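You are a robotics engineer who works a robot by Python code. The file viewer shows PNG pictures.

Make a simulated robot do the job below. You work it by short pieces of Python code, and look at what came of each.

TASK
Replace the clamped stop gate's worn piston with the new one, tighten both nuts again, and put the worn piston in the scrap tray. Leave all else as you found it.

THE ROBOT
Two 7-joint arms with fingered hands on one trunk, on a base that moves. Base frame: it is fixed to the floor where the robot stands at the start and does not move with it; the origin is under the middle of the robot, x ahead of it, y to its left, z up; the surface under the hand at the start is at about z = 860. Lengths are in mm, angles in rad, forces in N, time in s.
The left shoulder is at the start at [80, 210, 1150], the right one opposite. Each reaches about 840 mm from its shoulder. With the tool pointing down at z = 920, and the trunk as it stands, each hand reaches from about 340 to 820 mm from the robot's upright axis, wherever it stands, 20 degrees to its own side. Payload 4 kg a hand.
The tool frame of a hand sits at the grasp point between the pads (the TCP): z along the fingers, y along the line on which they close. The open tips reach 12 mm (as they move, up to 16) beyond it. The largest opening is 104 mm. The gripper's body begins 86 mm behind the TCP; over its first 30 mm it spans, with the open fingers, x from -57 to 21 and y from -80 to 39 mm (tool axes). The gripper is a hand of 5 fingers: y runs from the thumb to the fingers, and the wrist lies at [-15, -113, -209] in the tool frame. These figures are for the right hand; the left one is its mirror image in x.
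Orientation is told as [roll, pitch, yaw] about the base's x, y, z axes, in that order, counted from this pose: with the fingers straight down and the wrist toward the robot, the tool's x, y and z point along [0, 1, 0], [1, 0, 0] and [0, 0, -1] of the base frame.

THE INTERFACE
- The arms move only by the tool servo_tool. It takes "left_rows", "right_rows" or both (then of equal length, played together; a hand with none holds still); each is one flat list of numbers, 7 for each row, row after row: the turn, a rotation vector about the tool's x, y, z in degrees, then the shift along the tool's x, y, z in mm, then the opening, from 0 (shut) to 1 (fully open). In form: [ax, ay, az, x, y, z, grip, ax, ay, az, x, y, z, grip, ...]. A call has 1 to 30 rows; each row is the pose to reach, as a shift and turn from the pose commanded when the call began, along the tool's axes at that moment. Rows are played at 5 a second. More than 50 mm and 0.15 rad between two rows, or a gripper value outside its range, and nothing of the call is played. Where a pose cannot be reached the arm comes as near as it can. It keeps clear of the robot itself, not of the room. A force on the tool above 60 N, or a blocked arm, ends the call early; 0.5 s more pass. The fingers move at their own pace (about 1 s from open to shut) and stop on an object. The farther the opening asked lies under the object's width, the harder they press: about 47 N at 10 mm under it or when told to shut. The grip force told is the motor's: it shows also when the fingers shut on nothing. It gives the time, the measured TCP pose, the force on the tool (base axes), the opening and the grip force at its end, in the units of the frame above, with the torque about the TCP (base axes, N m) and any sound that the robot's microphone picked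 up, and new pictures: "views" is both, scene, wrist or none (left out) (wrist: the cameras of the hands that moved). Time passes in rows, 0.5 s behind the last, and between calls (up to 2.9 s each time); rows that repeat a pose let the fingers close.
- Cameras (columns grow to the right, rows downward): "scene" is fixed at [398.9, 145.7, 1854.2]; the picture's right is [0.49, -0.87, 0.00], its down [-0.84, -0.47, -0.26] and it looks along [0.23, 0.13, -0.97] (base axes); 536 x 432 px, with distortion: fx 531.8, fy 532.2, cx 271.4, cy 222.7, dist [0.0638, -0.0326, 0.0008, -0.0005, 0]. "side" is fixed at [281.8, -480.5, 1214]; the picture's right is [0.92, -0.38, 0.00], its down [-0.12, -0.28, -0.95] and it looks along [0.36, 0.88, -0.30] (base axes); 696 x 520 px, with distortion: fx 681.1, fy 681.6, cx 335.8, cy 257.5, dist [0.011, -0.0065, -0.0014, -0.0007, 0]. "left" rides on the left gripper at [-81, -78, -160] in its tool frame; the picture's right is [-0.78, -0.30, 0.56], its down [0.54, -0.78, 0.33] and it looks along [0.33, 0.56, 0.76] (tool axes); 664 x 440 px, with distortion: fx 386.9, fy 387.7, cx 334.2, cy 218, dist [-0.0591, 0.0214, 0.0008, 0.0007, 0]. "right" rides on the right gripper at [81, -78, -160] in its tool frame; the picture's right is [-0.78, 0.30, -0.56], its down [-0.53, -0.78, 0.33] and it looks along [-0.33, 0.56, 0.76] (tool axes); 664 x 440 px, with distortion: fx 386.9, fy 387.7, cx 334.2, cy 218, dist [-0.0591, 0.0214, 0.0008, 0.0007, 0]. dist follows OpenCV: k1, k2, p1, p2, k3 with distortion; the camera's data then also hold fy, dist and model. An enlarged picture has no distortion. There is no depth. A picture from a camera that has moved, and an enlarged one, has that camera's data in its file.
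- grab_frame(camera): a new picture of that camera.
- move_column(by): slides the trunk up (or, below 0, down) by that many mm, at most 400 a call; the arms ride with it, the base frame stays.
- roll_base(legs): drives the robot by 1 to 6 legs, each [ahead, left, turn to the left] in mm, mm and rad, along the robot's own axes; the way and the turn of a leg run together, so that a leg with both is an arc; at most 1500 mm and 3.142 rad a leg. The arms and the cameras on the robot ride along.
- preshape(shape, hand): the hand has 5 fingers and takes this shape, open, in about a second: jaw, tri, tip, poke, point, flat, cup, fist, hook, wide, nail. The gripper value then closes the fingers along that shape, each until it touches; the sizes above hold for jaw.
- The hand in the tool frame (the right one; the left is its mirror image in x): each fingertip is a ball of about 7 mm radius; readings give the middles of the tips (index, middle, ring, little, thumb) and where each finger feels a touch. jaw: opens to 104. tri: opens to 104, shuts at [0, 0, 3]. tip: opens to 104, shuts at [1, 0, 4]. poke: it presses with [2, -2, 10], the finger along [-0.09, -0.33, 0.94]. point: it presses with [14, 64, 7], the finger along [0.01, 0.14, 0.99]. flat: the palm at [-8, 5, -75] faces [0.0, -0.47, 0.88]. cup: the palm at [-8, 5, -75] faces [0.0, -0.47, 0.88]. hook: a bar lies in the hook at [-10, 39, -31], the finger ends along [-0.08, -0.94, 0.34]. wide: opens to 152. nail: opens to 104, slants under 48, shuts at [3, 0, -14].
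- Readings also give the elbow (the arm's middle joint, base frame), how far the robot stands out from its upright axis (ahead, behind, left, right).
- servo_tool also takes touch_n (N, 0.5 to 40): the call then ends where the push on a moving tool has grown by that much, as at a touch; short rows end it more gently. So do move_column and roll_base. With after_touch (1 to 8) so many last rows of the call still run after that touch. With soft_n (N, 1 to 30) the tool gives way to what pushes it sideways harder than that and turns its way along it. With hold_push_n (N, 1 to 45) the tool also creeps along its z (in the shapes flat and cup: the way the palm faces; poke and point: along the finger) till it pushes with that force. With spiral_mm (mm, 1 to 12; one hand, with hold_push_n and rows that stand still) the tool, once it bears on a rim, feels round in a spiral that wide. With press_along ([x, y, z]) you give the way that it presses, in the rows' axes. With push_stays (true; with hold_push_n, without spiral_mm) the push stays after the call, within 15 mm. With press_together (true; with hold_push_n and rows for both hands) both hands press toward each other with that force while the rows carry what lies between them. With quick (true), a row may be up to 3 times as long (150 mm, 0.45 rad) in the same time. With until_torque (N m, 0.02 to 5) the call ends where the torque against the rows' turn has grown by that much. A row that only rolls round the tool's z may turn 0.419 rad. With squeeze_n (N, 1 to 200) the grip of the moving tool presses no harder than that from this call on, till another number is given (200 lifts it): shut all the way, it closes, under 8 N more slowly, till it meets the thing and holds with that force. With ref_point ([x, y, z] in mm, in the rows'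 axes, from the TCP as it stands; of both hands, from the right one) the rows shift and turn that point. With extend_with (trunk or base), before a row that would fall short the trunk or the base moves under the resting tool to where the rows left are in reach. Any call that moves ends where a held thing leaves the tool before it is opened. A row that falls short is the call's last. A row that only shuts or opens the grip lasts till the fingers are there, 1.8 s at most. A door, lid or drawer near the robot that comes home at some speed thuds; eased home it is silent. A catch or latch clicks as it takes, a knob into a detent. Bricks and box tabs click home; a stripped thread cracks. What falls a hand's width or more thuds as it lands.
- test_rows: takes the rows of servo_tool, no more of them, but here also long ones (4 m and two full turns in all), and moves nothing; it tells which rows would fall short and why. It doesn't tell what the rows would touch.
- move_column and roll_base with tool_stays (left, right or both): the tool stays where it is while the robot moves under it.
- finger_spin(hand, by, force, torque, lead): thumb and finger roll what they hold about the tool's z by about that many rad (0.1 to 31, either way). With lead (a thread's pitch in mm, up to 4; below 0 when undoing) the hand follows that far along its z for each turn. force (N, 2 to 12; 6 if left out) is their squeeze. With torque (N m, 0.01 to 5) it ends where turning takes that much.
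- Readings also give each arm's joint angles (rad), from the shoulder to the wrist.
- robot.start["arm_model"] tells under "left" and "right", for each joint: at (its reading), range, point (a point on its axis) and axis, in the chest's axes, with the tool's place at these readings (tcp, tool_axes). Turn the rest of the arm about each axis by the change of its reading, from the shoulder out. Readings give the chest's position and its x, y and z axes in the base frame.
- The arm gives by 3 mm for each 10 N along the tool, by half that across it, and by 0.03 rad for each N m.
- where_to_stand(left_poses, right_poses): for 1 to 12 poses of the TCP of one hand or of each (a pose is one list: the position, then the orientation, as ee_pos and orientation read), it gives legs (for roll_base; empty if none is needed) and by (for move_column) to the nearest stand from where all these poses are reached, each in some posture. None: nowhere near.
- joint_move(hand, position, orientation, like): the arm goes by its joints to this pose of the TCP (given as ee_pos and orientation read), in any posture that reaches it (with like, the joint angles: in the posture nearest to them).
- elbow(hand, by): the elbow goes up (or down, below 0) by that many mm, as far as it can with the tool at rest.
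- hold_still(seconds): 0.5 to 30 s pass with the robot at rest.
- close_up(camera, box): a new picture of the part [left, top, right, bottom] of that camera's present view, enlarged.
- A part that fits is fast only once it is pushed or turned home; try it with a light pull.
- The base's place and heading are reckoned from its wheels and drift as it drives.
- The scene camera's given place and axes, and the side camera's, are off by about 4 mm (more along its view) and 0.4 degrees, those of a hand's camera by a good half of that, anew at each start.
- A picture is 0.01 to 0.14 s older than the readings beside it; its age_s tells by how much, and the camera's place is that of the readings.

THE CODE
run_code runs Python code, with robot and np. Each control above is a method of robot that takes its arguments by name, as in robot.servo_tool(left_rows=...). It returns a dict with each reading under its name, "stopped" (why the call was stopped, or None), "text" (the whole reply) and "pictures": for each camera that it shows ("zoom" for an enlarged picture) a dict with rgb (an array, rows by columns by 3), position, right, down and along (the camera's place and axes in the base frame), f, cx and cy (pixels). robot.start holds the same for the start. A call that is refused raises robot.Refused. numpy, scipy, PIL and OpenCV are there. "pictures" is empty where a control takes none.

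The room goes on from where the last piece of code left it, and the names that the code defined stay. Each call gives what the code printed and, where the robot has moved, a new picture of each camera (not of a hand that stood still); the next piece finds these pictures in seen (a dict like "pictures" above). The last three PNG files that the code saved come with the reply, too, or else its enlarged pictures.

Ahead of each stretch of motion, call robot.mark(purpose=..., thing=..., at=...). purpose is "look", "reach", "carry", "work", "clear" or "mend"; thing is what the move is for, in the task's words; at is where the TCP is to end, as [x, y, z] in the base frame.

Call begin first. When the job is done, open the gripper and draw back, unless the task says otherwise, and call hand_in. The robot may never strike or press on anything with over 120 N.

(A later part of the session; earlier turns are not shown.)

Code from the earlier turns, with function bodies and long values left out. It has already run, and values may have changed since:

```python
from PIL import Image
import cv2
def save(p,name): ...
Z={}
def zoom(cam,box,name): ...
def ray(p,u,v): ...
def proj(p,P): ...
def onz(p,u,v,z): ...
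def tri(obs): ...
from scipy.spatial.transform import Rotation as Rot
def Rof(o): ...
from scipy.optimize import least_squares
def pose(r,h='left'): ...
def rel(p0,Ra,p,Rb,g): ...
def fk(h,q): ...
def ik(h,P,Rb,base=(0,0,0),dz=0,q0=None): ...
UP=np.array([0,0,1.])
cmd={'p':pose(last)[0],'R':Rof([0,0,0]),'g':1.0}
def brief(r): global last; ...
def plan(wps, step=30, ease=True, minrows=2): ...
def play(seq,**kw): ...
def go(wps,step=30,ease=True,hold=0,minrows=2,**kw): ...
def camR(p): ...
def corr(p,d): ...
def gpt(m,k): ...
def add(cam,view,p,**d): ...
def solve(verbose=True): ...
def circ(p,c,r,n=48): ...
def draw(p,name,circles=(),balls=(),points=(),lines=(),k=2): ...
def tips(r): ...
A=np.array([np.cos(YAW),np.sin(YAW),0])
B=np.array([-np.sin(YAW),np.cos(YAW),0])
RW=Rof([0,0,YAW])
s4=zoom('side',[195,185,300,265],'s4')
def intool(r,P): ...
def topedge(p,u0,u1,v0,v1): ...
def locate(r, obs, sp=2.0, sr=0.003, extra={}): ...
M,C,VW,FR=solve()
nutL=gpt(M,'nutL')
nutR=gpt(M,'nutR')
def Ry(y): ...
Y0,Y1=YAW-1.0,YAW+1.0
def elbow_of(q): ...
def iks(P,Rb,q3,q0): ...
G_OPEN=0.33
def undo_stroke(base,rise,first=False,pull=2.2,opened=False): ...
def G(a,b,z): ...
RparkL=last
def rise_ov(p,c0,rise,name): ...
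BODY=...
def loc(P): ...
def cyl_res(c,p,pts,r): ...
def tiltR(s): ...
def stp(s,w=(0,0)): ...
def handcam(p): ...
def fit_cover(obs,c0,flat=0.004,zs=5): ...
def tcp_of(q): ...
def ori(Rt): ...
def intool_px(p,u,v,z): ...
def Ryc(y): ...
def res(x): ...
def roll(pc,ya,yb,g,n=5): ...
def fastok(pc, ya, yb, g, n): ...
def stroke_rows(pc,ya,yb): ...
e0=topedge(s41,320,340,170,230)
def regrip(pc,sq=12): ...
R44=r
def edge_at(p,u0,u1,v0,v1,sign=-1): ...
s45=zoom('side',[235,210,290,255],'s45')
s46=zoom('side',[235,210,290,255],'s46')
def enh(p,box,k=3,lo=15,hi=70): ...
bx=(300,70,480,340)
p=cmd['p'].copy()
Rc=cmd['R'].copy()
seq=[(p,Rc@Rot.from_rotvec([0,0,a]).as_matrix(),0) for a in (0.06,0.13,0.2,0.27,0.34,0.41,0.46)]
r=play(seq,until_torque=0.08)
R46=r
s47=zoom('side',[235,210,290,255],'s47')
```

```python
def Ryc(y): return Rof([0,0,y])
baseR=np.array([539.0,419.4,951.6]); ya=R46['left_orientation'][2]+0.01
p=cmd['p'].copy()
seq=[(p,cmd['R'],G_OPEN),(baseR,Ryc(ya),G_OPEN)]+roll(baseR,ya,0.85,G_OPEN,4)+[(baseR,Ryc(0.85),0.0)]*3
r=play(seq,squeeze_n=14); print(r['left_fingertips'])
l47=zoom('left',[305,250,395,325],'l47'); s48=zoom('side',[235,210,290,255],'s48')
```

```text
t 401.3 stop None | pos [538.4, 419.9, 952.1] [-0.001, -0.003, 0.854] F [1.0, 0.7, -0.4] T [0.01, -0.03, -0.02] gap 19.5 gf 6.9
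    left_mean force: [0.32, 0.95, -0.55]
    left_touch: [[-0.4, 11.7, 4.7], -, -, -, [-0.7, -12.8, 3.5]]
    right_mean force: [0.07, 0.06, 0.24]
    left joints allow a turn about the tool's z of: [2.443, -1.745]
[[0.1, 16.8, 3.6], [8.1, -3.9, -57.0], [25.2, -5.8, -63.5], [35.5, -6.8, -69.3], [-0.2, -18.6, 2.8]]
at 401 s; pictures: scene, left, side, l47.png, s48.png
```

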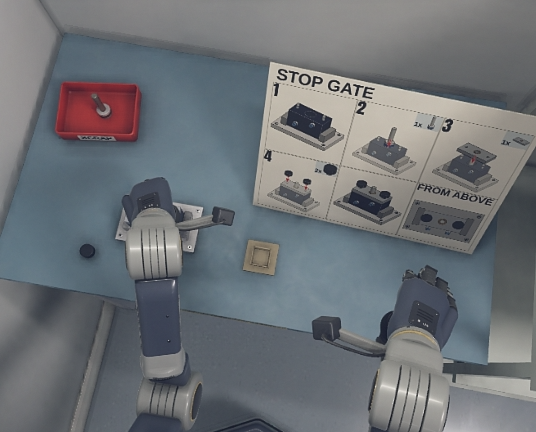

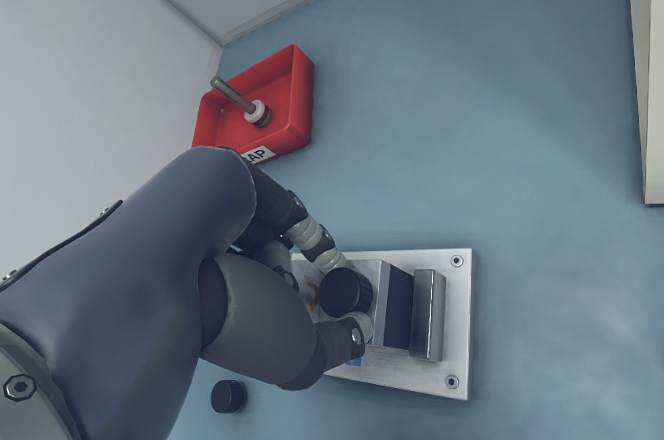

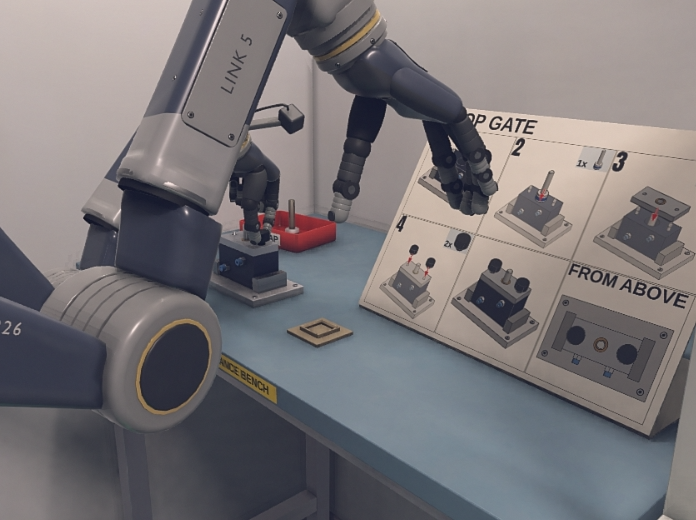

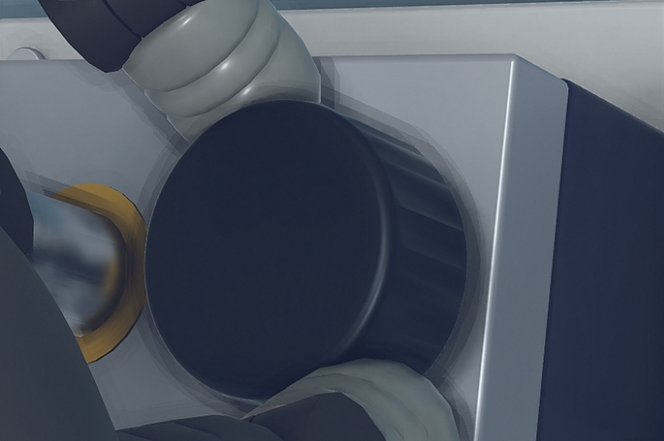

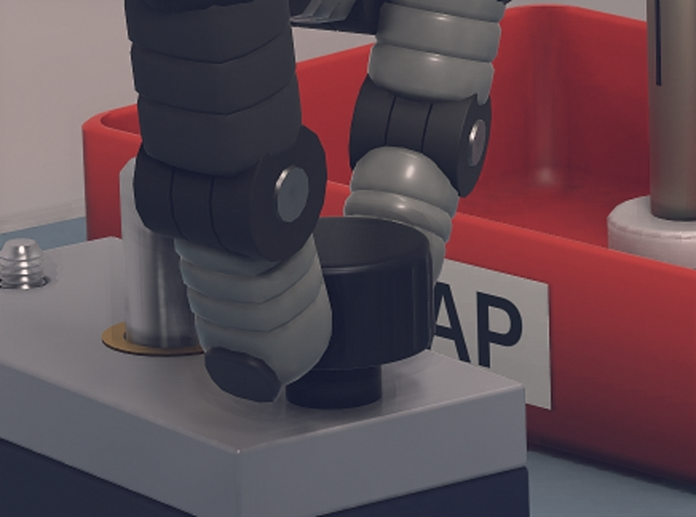

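```python
seq=[(baseR,Ryc(0.85-a),0) for a in (0.05,0.12,0.2,0.28,0.36,0.44,0.52,0.6,0.68)]
r=play(seq,until_torque=0.2,squeeze_n=13); R47=r
l48=zoom('left',[305,250,395,325],'l48'); s49=zoom('side',[235,210,290,255],'s49'); print(3.7-(topedge(s49,320,340,170,230)-e0)/7.75, r['left_fingertips'])
Image.fromarray(np.hstack([enh(Z[n],(300,70,480,380),3,25,80) for n in ('l47','l48')])).save('k2.png')
```

```text
t 403.5 stop None | pos [538.1, 420.2, 951.6] [0.008, 0.002, 0.18] F [0.2, 0.6, -0.3] T [0.03, -0.11, 0.12] gap 18.6 gf 12.7
    left_touch: [[-0.9, 12.2, 4.0], -, -, -, [-2.6, -11.8, 1.9]]
    left joints allow a turn about the tool's z of: [1.92, -2.443]
-0.09656831203848348 [[-0.1, 15.9, 4.1], [8.6, -3.1, -59.6], [24.7, -4.2, -65.6], [37.0, -4.9, -70.5], [-4.7, -16.6, 3.1]]
at 403 s; pictures: scene, left, side, l48.png, s49.png, k2.png
```

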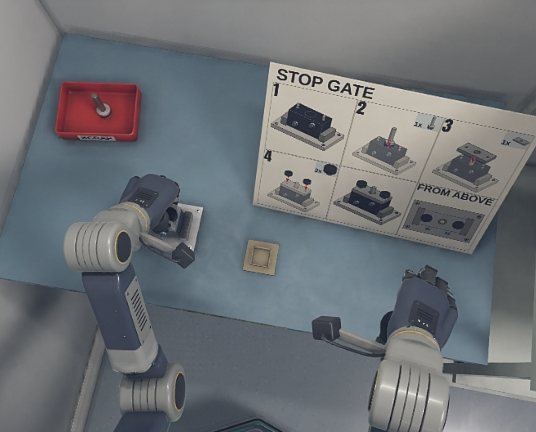

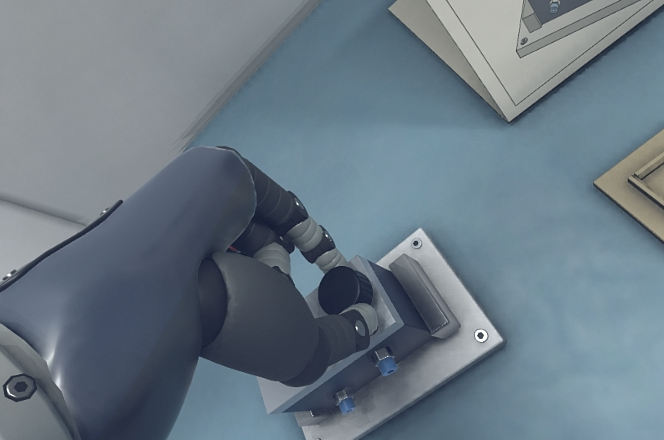

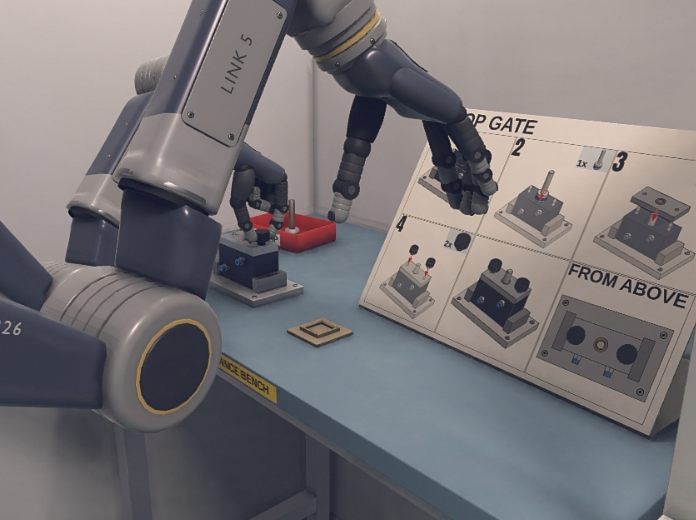

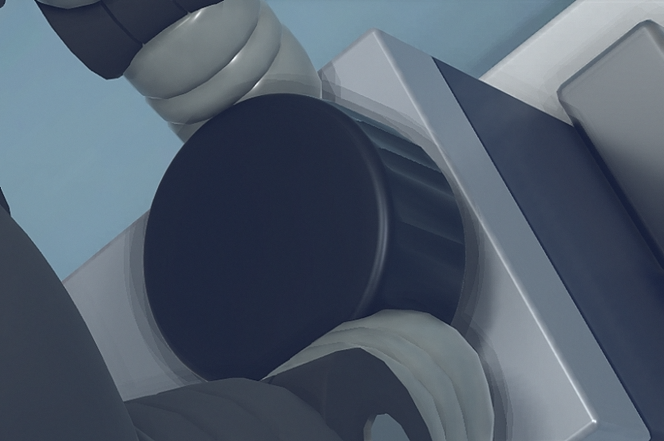

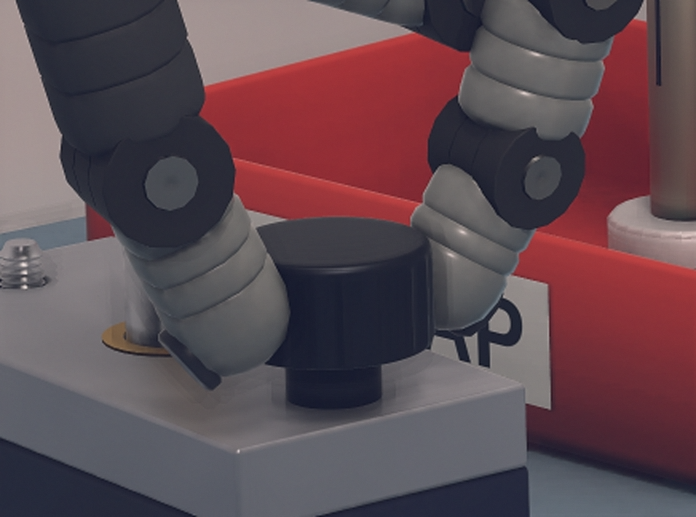

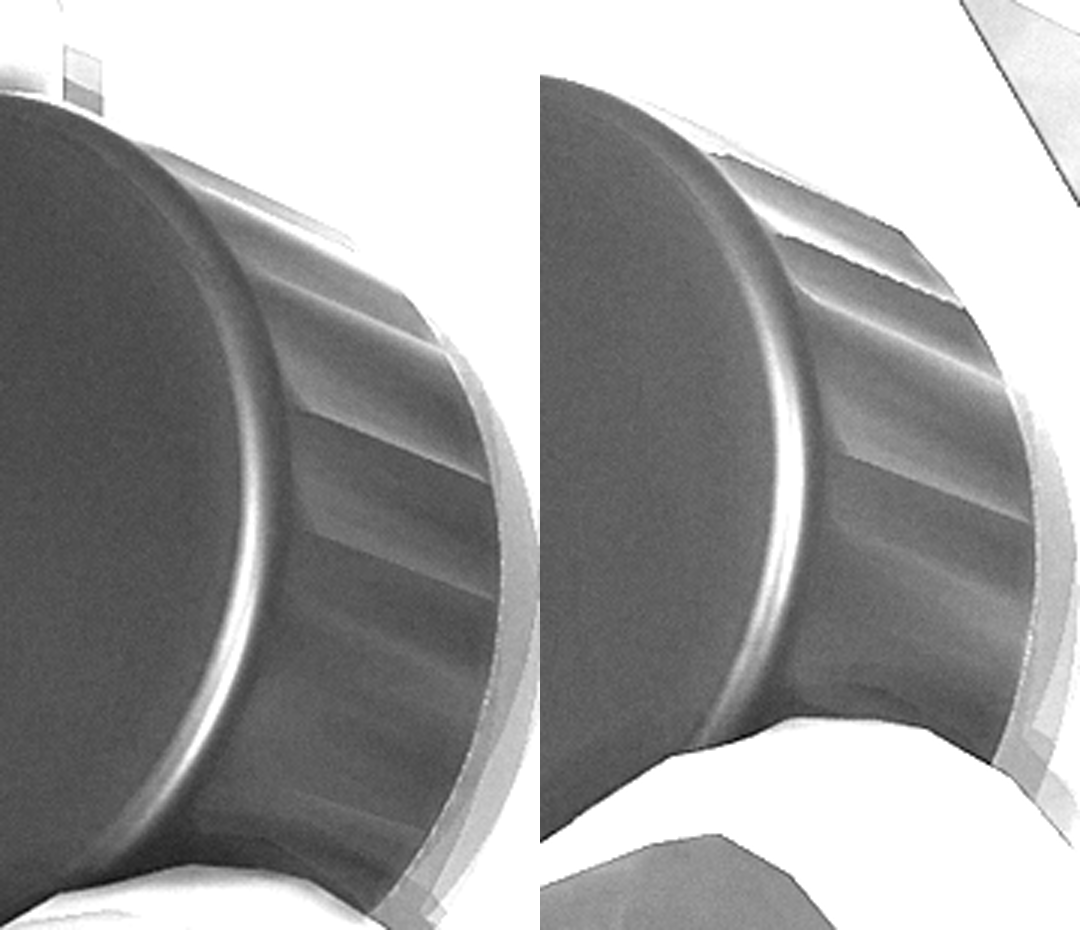

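```python
qs=corr(s45,C['side']); k=(proj(qs,nutR)-proj(qs,nutR+UP))[1]; print('px/mm',k)
for nm in ('s9','s10','s41','s42','s45','s46','s48','s49'):
    print(nm,[edge_at(Z[nm],u,u+6,v0,v1,sg) for u,v0,v1,sg in ((408,300,375,1),(398,300,375,1))])
q4=corr(s4,C['side']); print('nut L rise after 6.28 rad',(222.397-218.894)/(proj(q4,nutL)-proj(q4,nutL+UP))[1],'after 20.94',(222.397-209.173)/(proj(q4,nutL)-proj(q4,nutL+UP))[1])
```

```text
px/mm 7.8224372257311074
s9 [348.65, 352.12]
s10 [334.49, 338.27]
s41 [326.22, 338.95]
s42 [350.66, 353.88]
s45 [355.99, 359.35]
s46 [356.11, 359.46]
s48 [356.2, 359.64]
s49 [356.17, 359.62]
nut L rise after 6.28 rad 0.8347052385140392 after 20.94 3.151053974909989
at 403 s; pictures: none, as the robot has not moved
```

```python
p=cmd['p'].copy(); Rc=cmd['R']
robot.mark(purpose='clear',thing='right nut',at=[float(x) for x in p+UP*25])
r=play([(p,Rc,0.36),(p+UP*5,Rc,0.38),(p+UP*14,Rc,0.38),(p+UP*24+B*3-A*2,Ryc(0.2),0.38)])
s50=zoom('side',[235,210,290,255],'s50')
nL=onz(handcam(Z['l6c']),309,229,880.7); print(nL, RparkL['left_ee_pos'])
gL=np.array([417.3,538.6,878.6])
robot.mark(purpose='reach',thing='left nut',at=[float(x) for x in gL])
r=go([(G(-30,30,980),Ryc(0.27),0.38),(G(-68,105,950),RW,0.38),(gL+UP*28,RW,0.38),(gL,RW,0.36)],step=22); print(r['left_fingertips']); R51=r
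l51=zoom('left',[290,230,430,360],'l51'); l51b=zoom('left',[320,0,664,340],'l51b')
```

```text
t 405.5 stop None | pos [536.5, 421.0, 978.1] [0.006, 0.001, 0.202] F [0.2, -0.2, -0.6] T [0.02, 0.02, 0.0] gap 38.6 gf 0.0
    left joints allow a turn about the tool's z of: [1.92, -2.443]
[417.3018972 538.8033309 880.7      ] [417.0, 538.5, 877.7]
t 408.9 stop None | pos [417.5, 538.7, 879.2] [0.003, 0.0, 0.325] F [-0.6, -0.4, 0.6] T [-0.02, 0.01, -0.01] gap 37.0 gf 0.0
    left joints allow a turn about the tool's z of: [2.618, -3.491]
[[-0.1, 25.9, 3.6], [9.4, -4.1, -46.7], [25.1, -6.9, -56.8], [36.1, -8.1, -62.2], [0.2, -26.8, 3.0]]
at 409 s; pictures: scene, left, side, s50.png, l51.png, l51b.png
```

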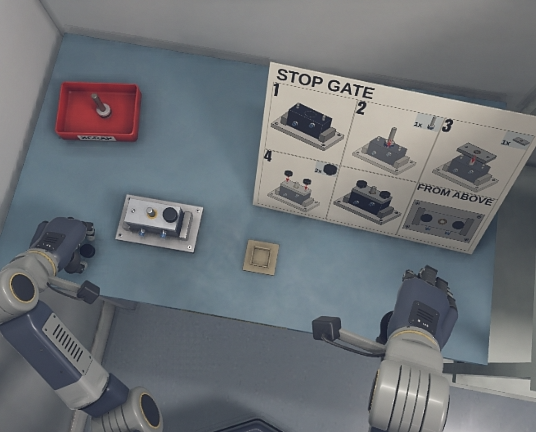

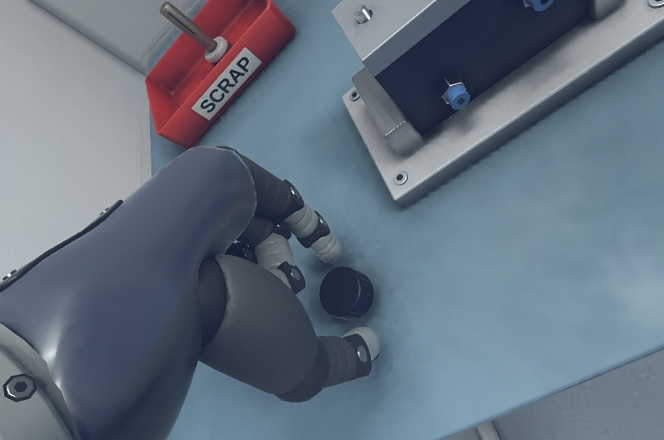

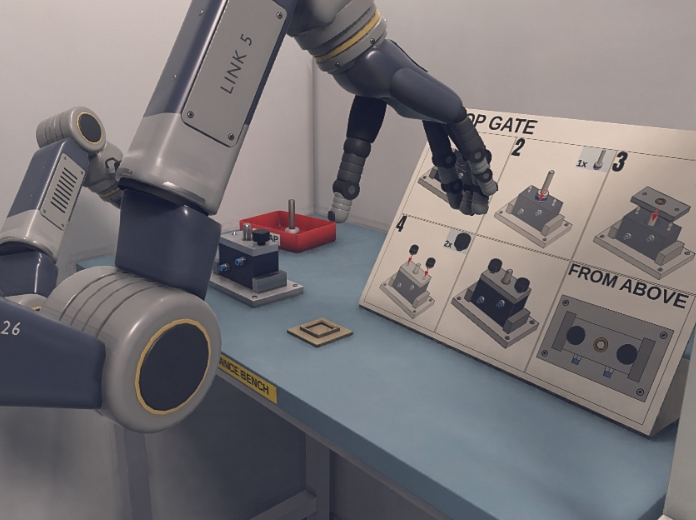

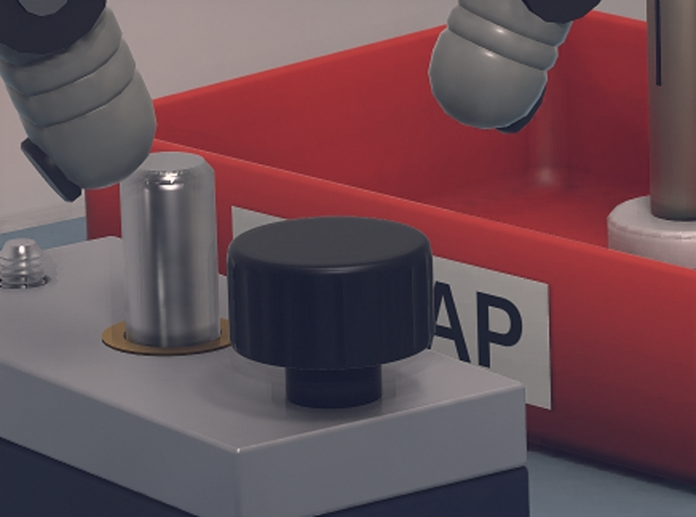

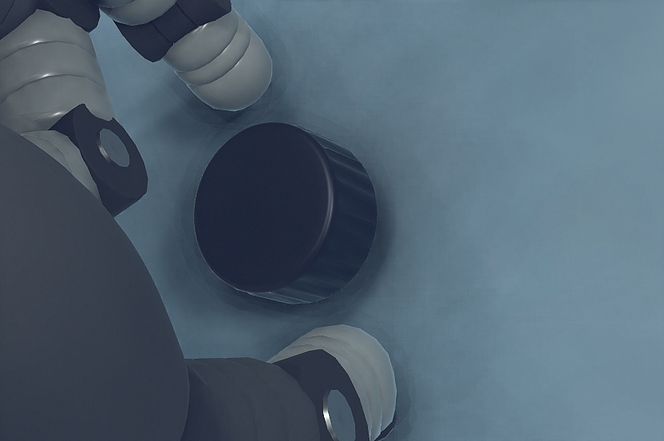

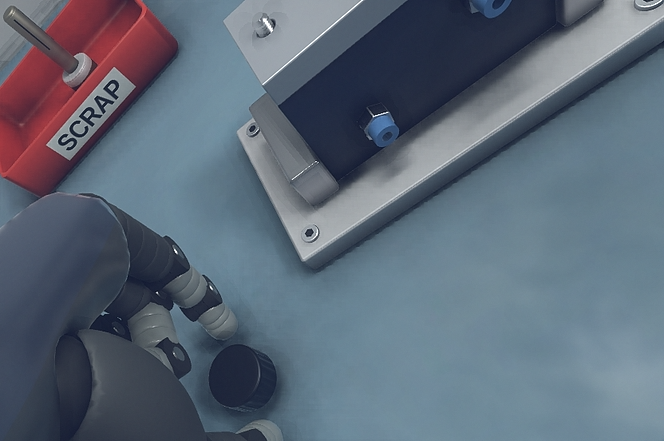

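```python
p=cmd['p']-0.7*UP+0.3*A+0.2*B
r=play([(p,RW,0.28),(p,RW,0.0),(p,RW,0.0),(p,RW,0.0)],squeeze_n=8); print(r['left_fingertips'])
l52=zoom('left',[290,230,430,360],'l52')
if 'left_touch' in r and r['left_finger_gap']>14:
    robot.mark(purpose='carry',thing='left nut',at=[float(x) for x in nutL+UP*2])
    over=np.array([516.7,486.2,963.5])
    seq=[(p+UP*3,RW,0),(p+UP*10,RW,0)]
    sv=dict(cmd); cmd['p']=p+UP*10
    seq+=plan([(p+UP*50,Ryc(0.42),0),(G(-52,95,962),Ryc(0.75),0),(over+UP*13+B*10-A*6,Ryc(Y1-.12),0),(over+UP*6,Ryc(Y1-.02),0),(over,Ryc(Y1),0)],step=20); cmd.update(sv)
    r=play(seq); print(r['left_fingertips']); R53=r
    l53=zoom('left',[290,230,430,360],'l53'); l53b=zoom('left',[330,220,650,440],'l53b'); s53=zoom('side',[210,205,262,250],'s53')
```

```text
t 411.0 stop None | pos [418.5, 538.0, 878.0] [0.005, 0.0, 0.325] F [0.3, 0.1, -0.5] T [0.02, 0.0, -0.01] gap 19.3 gf 8.8
    left_mean force: [0.25, -0.11, -0.02]
    left_touch: [[-0.1, 11.9, 2.6], -, -, -, [-0.9, -12.1, 2.7]]
    right_mean force: [-0.12, -0.14, -0.02]
    left joints allow a turn about the tool's z of: [2.618, -3.491]
[[0.0, 16.5, 4.7], [8.0, -4.3, -55.1], [24.7, -6.7, -63.1], [36.3, -7.7, -68.0], [0.0, -18.2, 2.4]]
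t 415.3 stop None | pos [517.0, 486.0, 964.6] [0.0, -0.002, 1.327] F [0.4, -0.3, -1.0] T [0.01, -0.01, 0.02] gap 20.2 gf 8.3
    left_touch: [[0.1, 11.2, 2.7], -, -, -, [-1.7, -12.7, 2.2]]
    left joints allow a turn about the tool's z of: [2.793, -1.396]
[[-1.0, 15.5, 4.3], [7.6, -3.0, -59.6], [24.0, -3.3, -65.2], [37.2, -4.4, -70.4], [-2.1, -17.7, 2.8]]
at 415 s; pictures: scene, left, side, l53.png, l53b.png, s53.png
```

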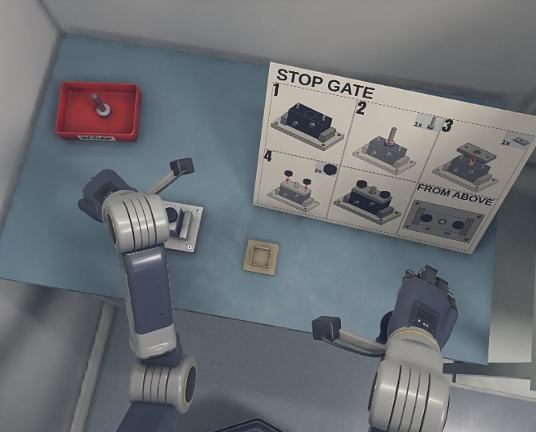

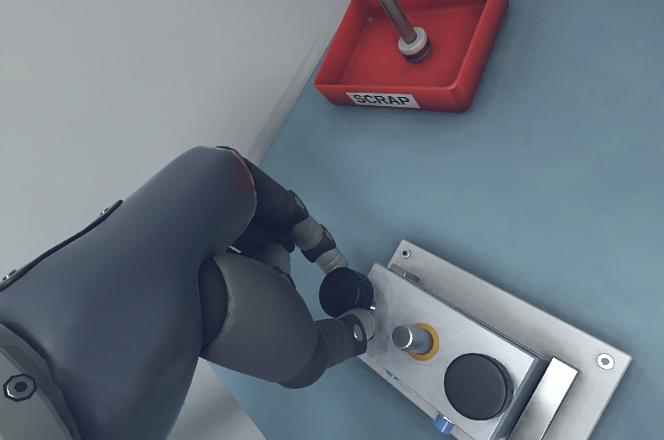

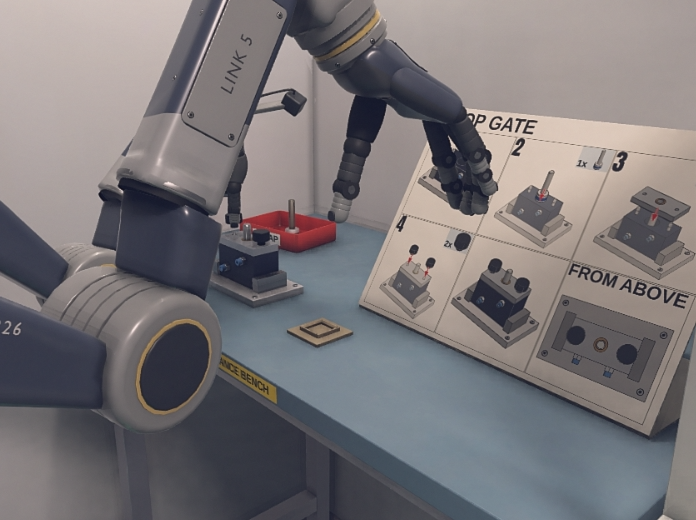

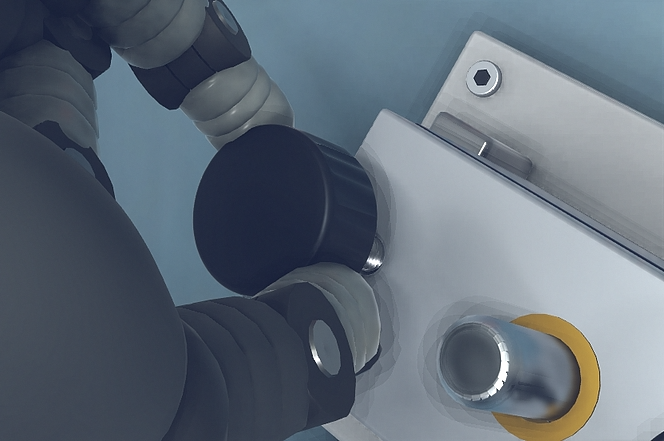

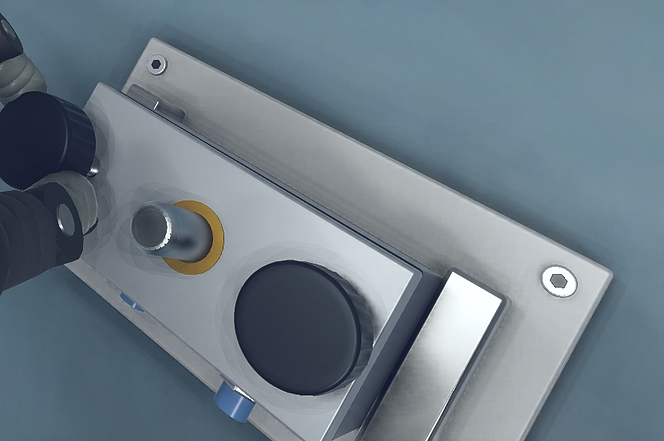

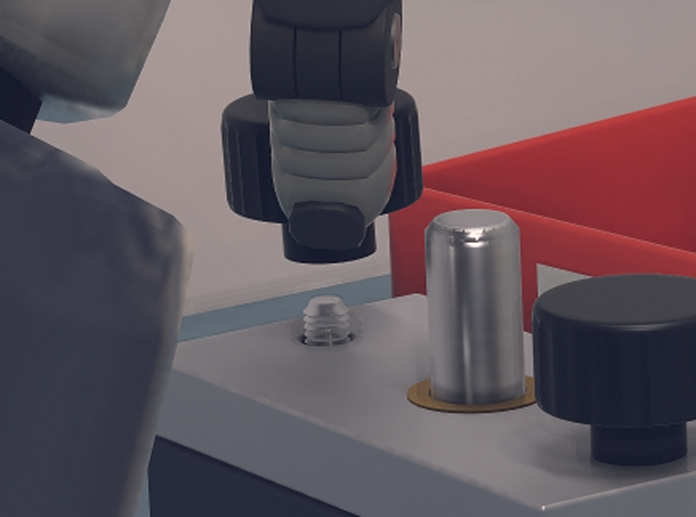

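```python
x,cf=locate(R53,[(l53b,'screwBR',558,280),(l53b,'screwBL',156,64),(l53b,'nutR',297,328),(l53,'screwBL',483,77),(l53,'covBL',383,108),(l53b,'covBR',416,270)],extra=BODY)
q=cf(l53); qs=corr(s53,C['side']); print(tcp_of(q)[0],ori(tcp_of(q)[1]))
def res(x): return np.r_[proj(q,x)-[261,210],proj(qs,x-UP*19.7)-[329.5,251]]
s=least_squares(res,nutL+UP*12); print(s.fun.round(1),loc(s.x),'stud',proj(qs,G(0,35.07,940.7)))
draw(q,'ov',circles=[(s.x,12.5),(s.x-UP*12.8,12.5),(G(0,35.07,935.4),3)])
draw(qs,'ov2',circles=[(s.x,12.5),(s.x-UP*12.8,12.5),(s.x-UP*19.7,6),(G(0,35.07,935.4),3)])
```

```text
res [ 0.5  0.4  0.6  0.1 -0.7 -1.   0.1  0.3 -0.1 -0.1  0.1  0.5] shift [ 0.63 -0.18 -0.08] rot [-0.0041 -0.0003 -0.0016] tcp [517.6 485.8 964.5]
[517.31824637 485.89716839 964.1408729 ] [1.2000e-03 2.3000e-03 1.3287e+00]
[ 2.2 -0.4 -1.7 -1. ] [  1.07  35.61 966.6 ] stud [325.12316526 298.22160795]
at 415 s; pictures: ov.png, ov2.png
```

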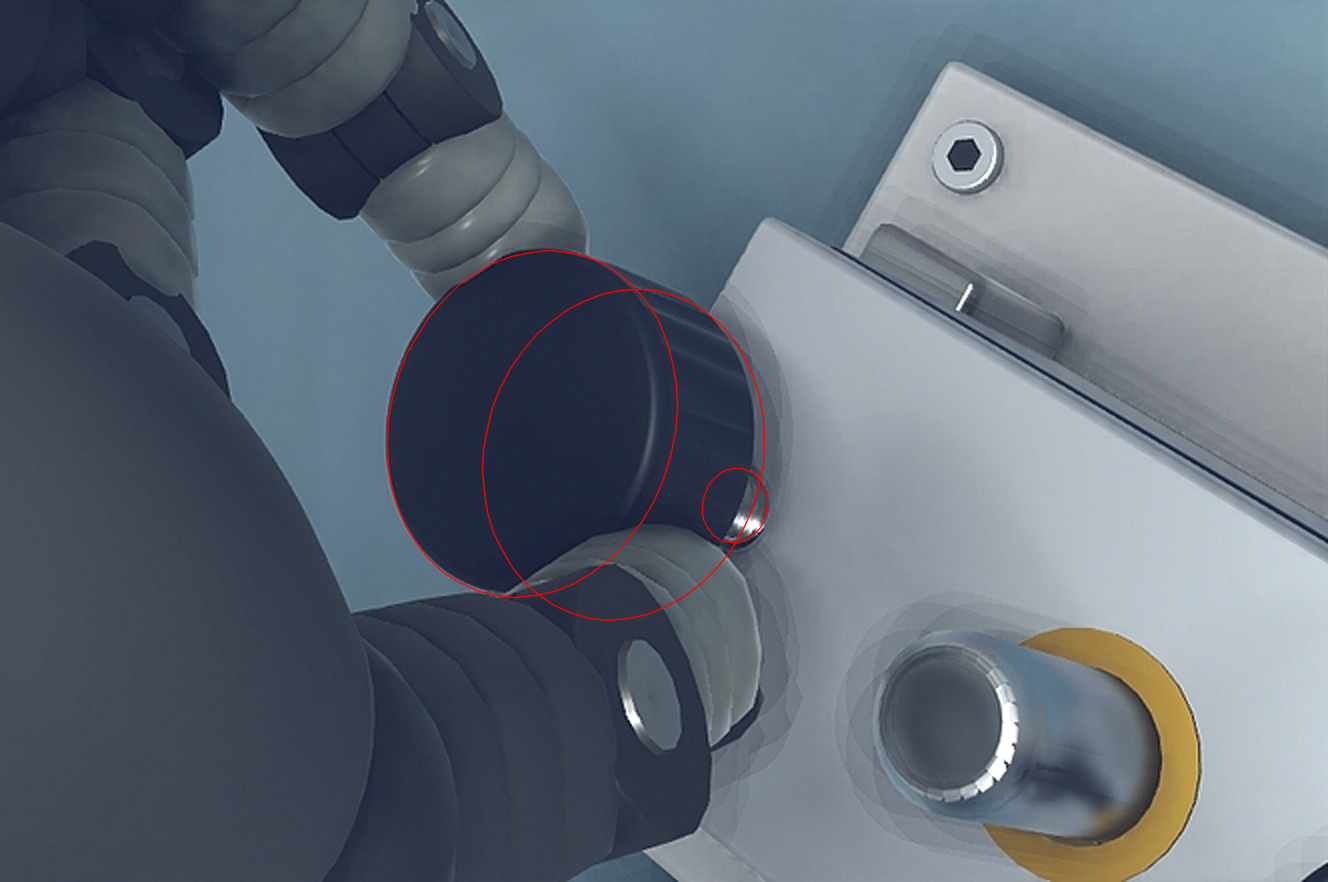

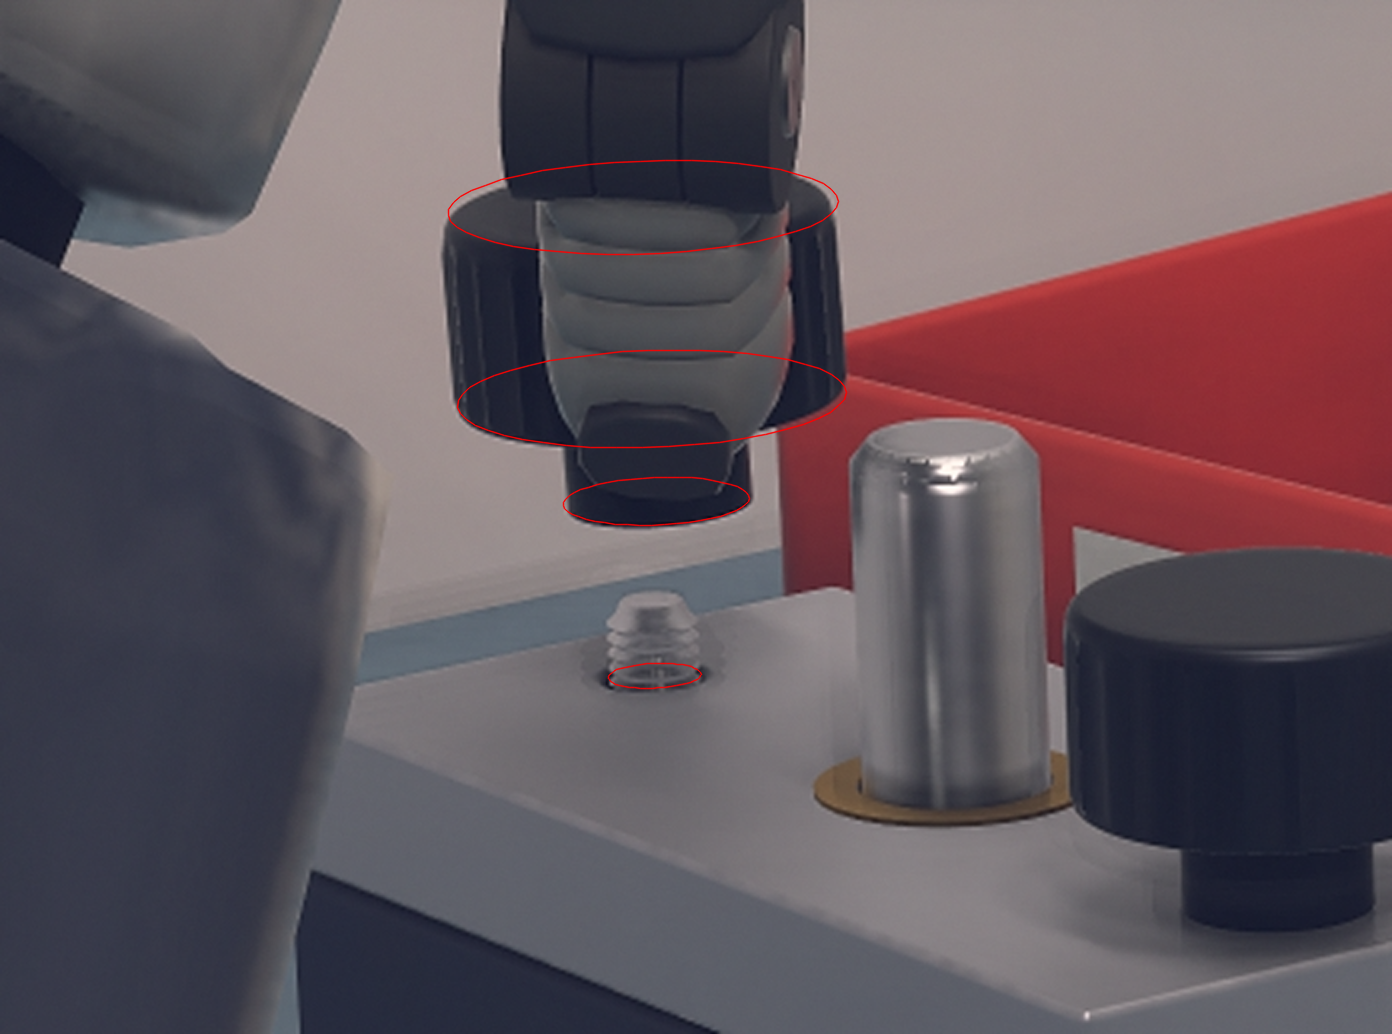

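```python
p=cmd['p']-0.95*A-0.4*B; pn=p.copy()
r=play([(p-UP*d,Ryc(Y1),0) for d in (1.5,3.5,5.2,6.4,7.4,8.4,9.4,10.4)],touch_n=2.5); print(r['left_fingertips']); R54=r
l54=zoom('left',[290,230,430,360],'l54'); s54=zoom('side',[210,205,262,250],'s54'); rise_ov(s54,nutL,4.0,'ov')
```

```text
t 417.0 stop stopped in row 6 (left hand): the force on the tool changed by as much as was asked; the commanded pose now lies on the row's line, as far along as the tool got | pos [517.6, 485.5, 957.7] [0.002, -0.002, 1.325] F [0.8, 1.0, -1.5] T [0.03, 0.01, -0.01] gap 20.4 gf 7.5
    left_touch: [[0.9, 12.6, 3.1], -, -, -, [-0.9, -11.9, 2.2]]
    left joints allow a turn about the tool's z of: [2.793, -1.396]
    stopped in row 6 (left hand): the force on the tool changed by as much as was asked; the commanded pose now lies on the row's line, as far along as the tool got
[[-1.0, 15.5, 4.3], [7.6, -3.0, -59.6], [24.0, -3.3, -65.2], [37.2, -4.4, -70.4], [0.2, -17.9, 2.8]]
at 417 s; pictures: scene, left, side, l54.png, s54.png, ov.png
```

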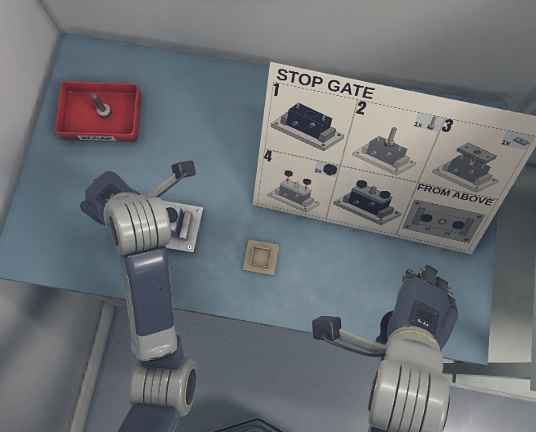

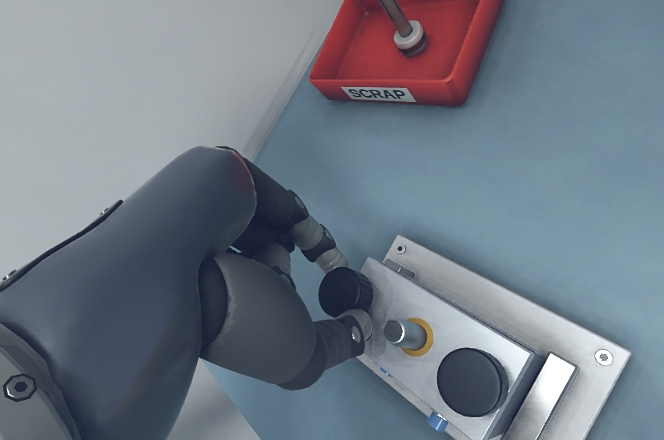

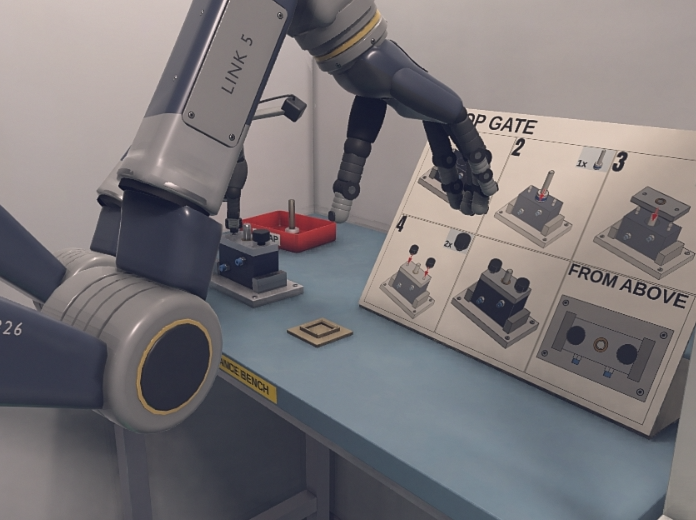

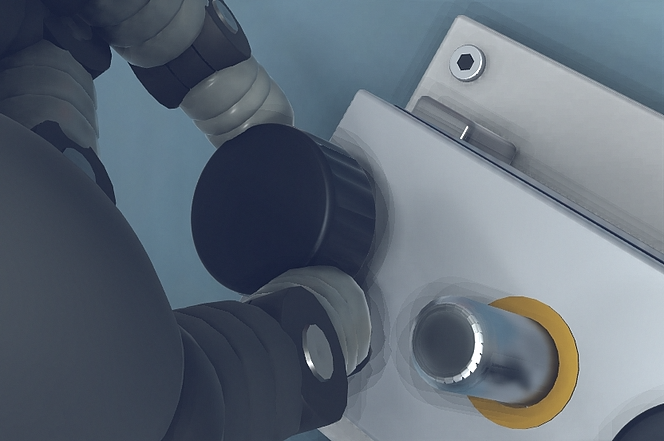

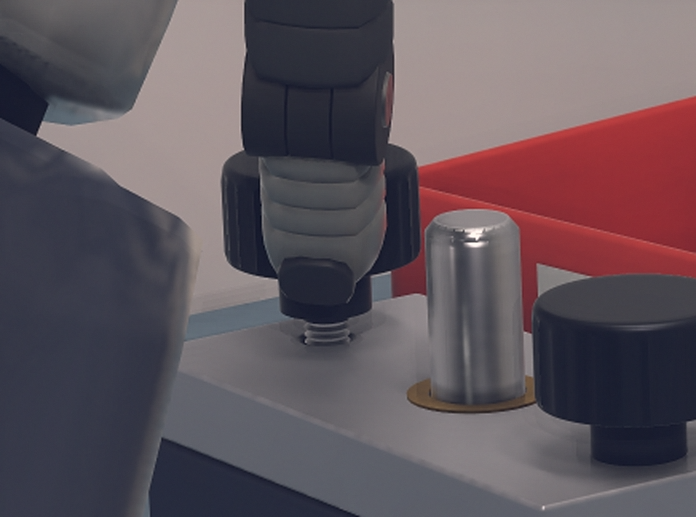

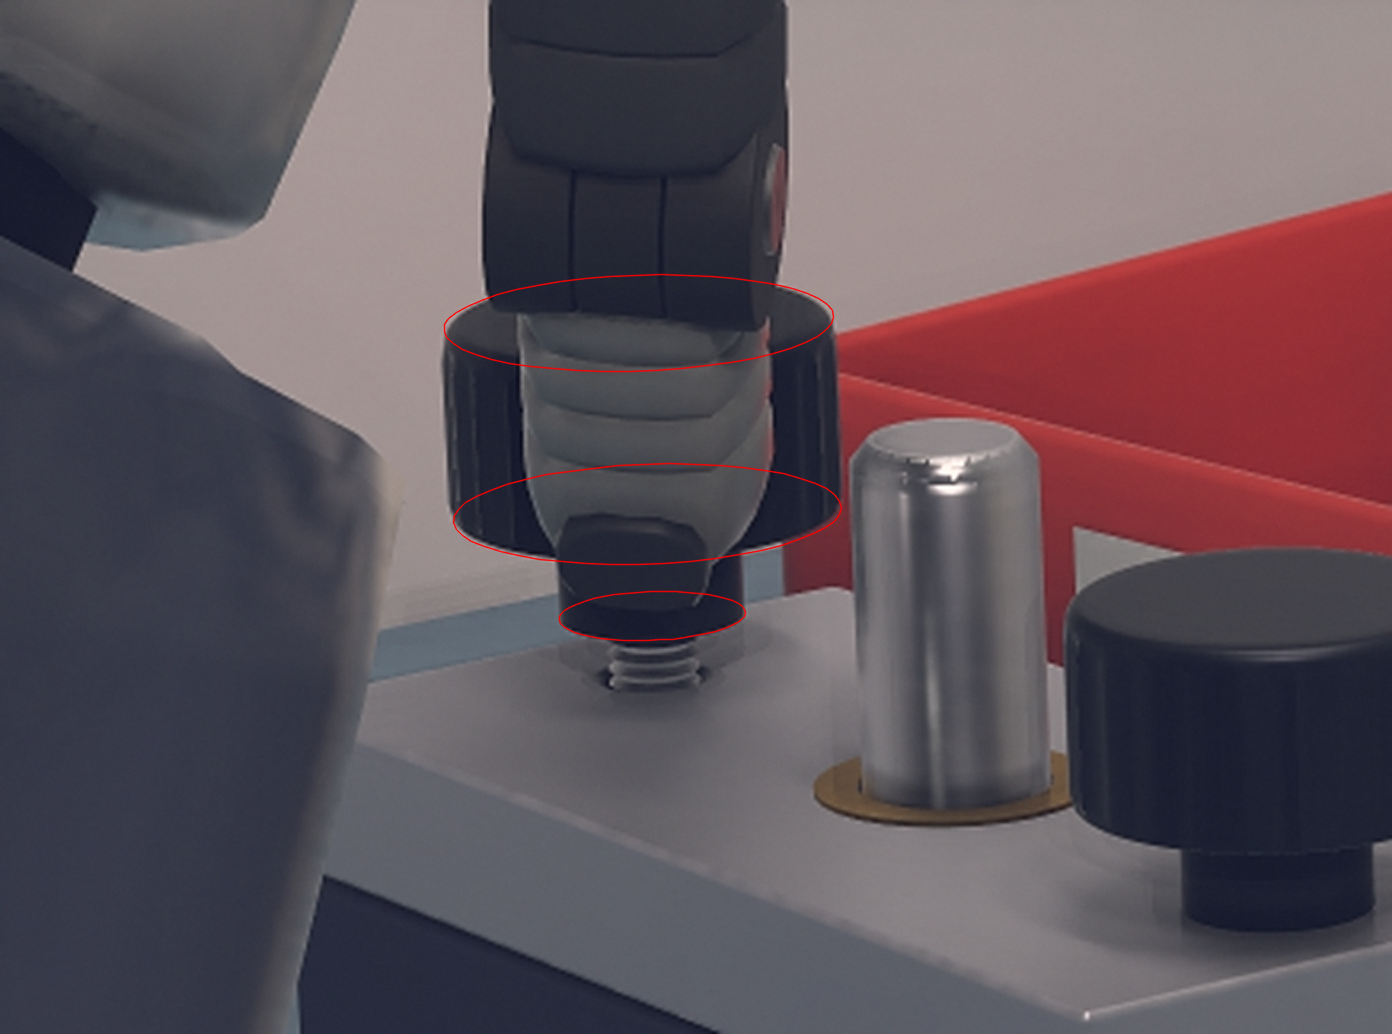

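```python
cmd['p']=np.array([pn[0],pn[1],956.3]); cmd['R']=Ryc(Y1)
robot.mark(purpose='work',thing='left nut',at=[float(x) for x in nutL-2.6*UP])
pc=cmd['p']+np.array([0.4,0.2,-1.2])
seq=[(pc,Ryc(Y1),0)]+roll(pc,Y1,Y0,0,8)+[(pc+UP*1.9,Ryc(Y0),0)]*3
r=play(seq,until_torque=0.1); R55=r
s55=zoom('side',[210,205,262,250],'s55'); rise_ov(s55,nutL,3.7,'ov')
```

```text
t 419.8 stop None | pos [517.6, 485.4, 957.4] [0.002, 0.004, -0.67] F [2.1, -0.2, -1.4] T [-0.04, -0.03, 0.01] gap 20.2 gf 8.2
    left_mean force: [1.1, -1.14, -0.79]
    left_touch: [[0.1, 12.4, 3.4], -, -, -, [-0.9, -11.5, 1.6]]
    right_mean force: [0.21, -0.28, 0.13]
    left joints allow a turn about the tool's z of: [0.873, -3.316]
at 420 s; pictures: scene, left, side, s55.png, ov.png
```

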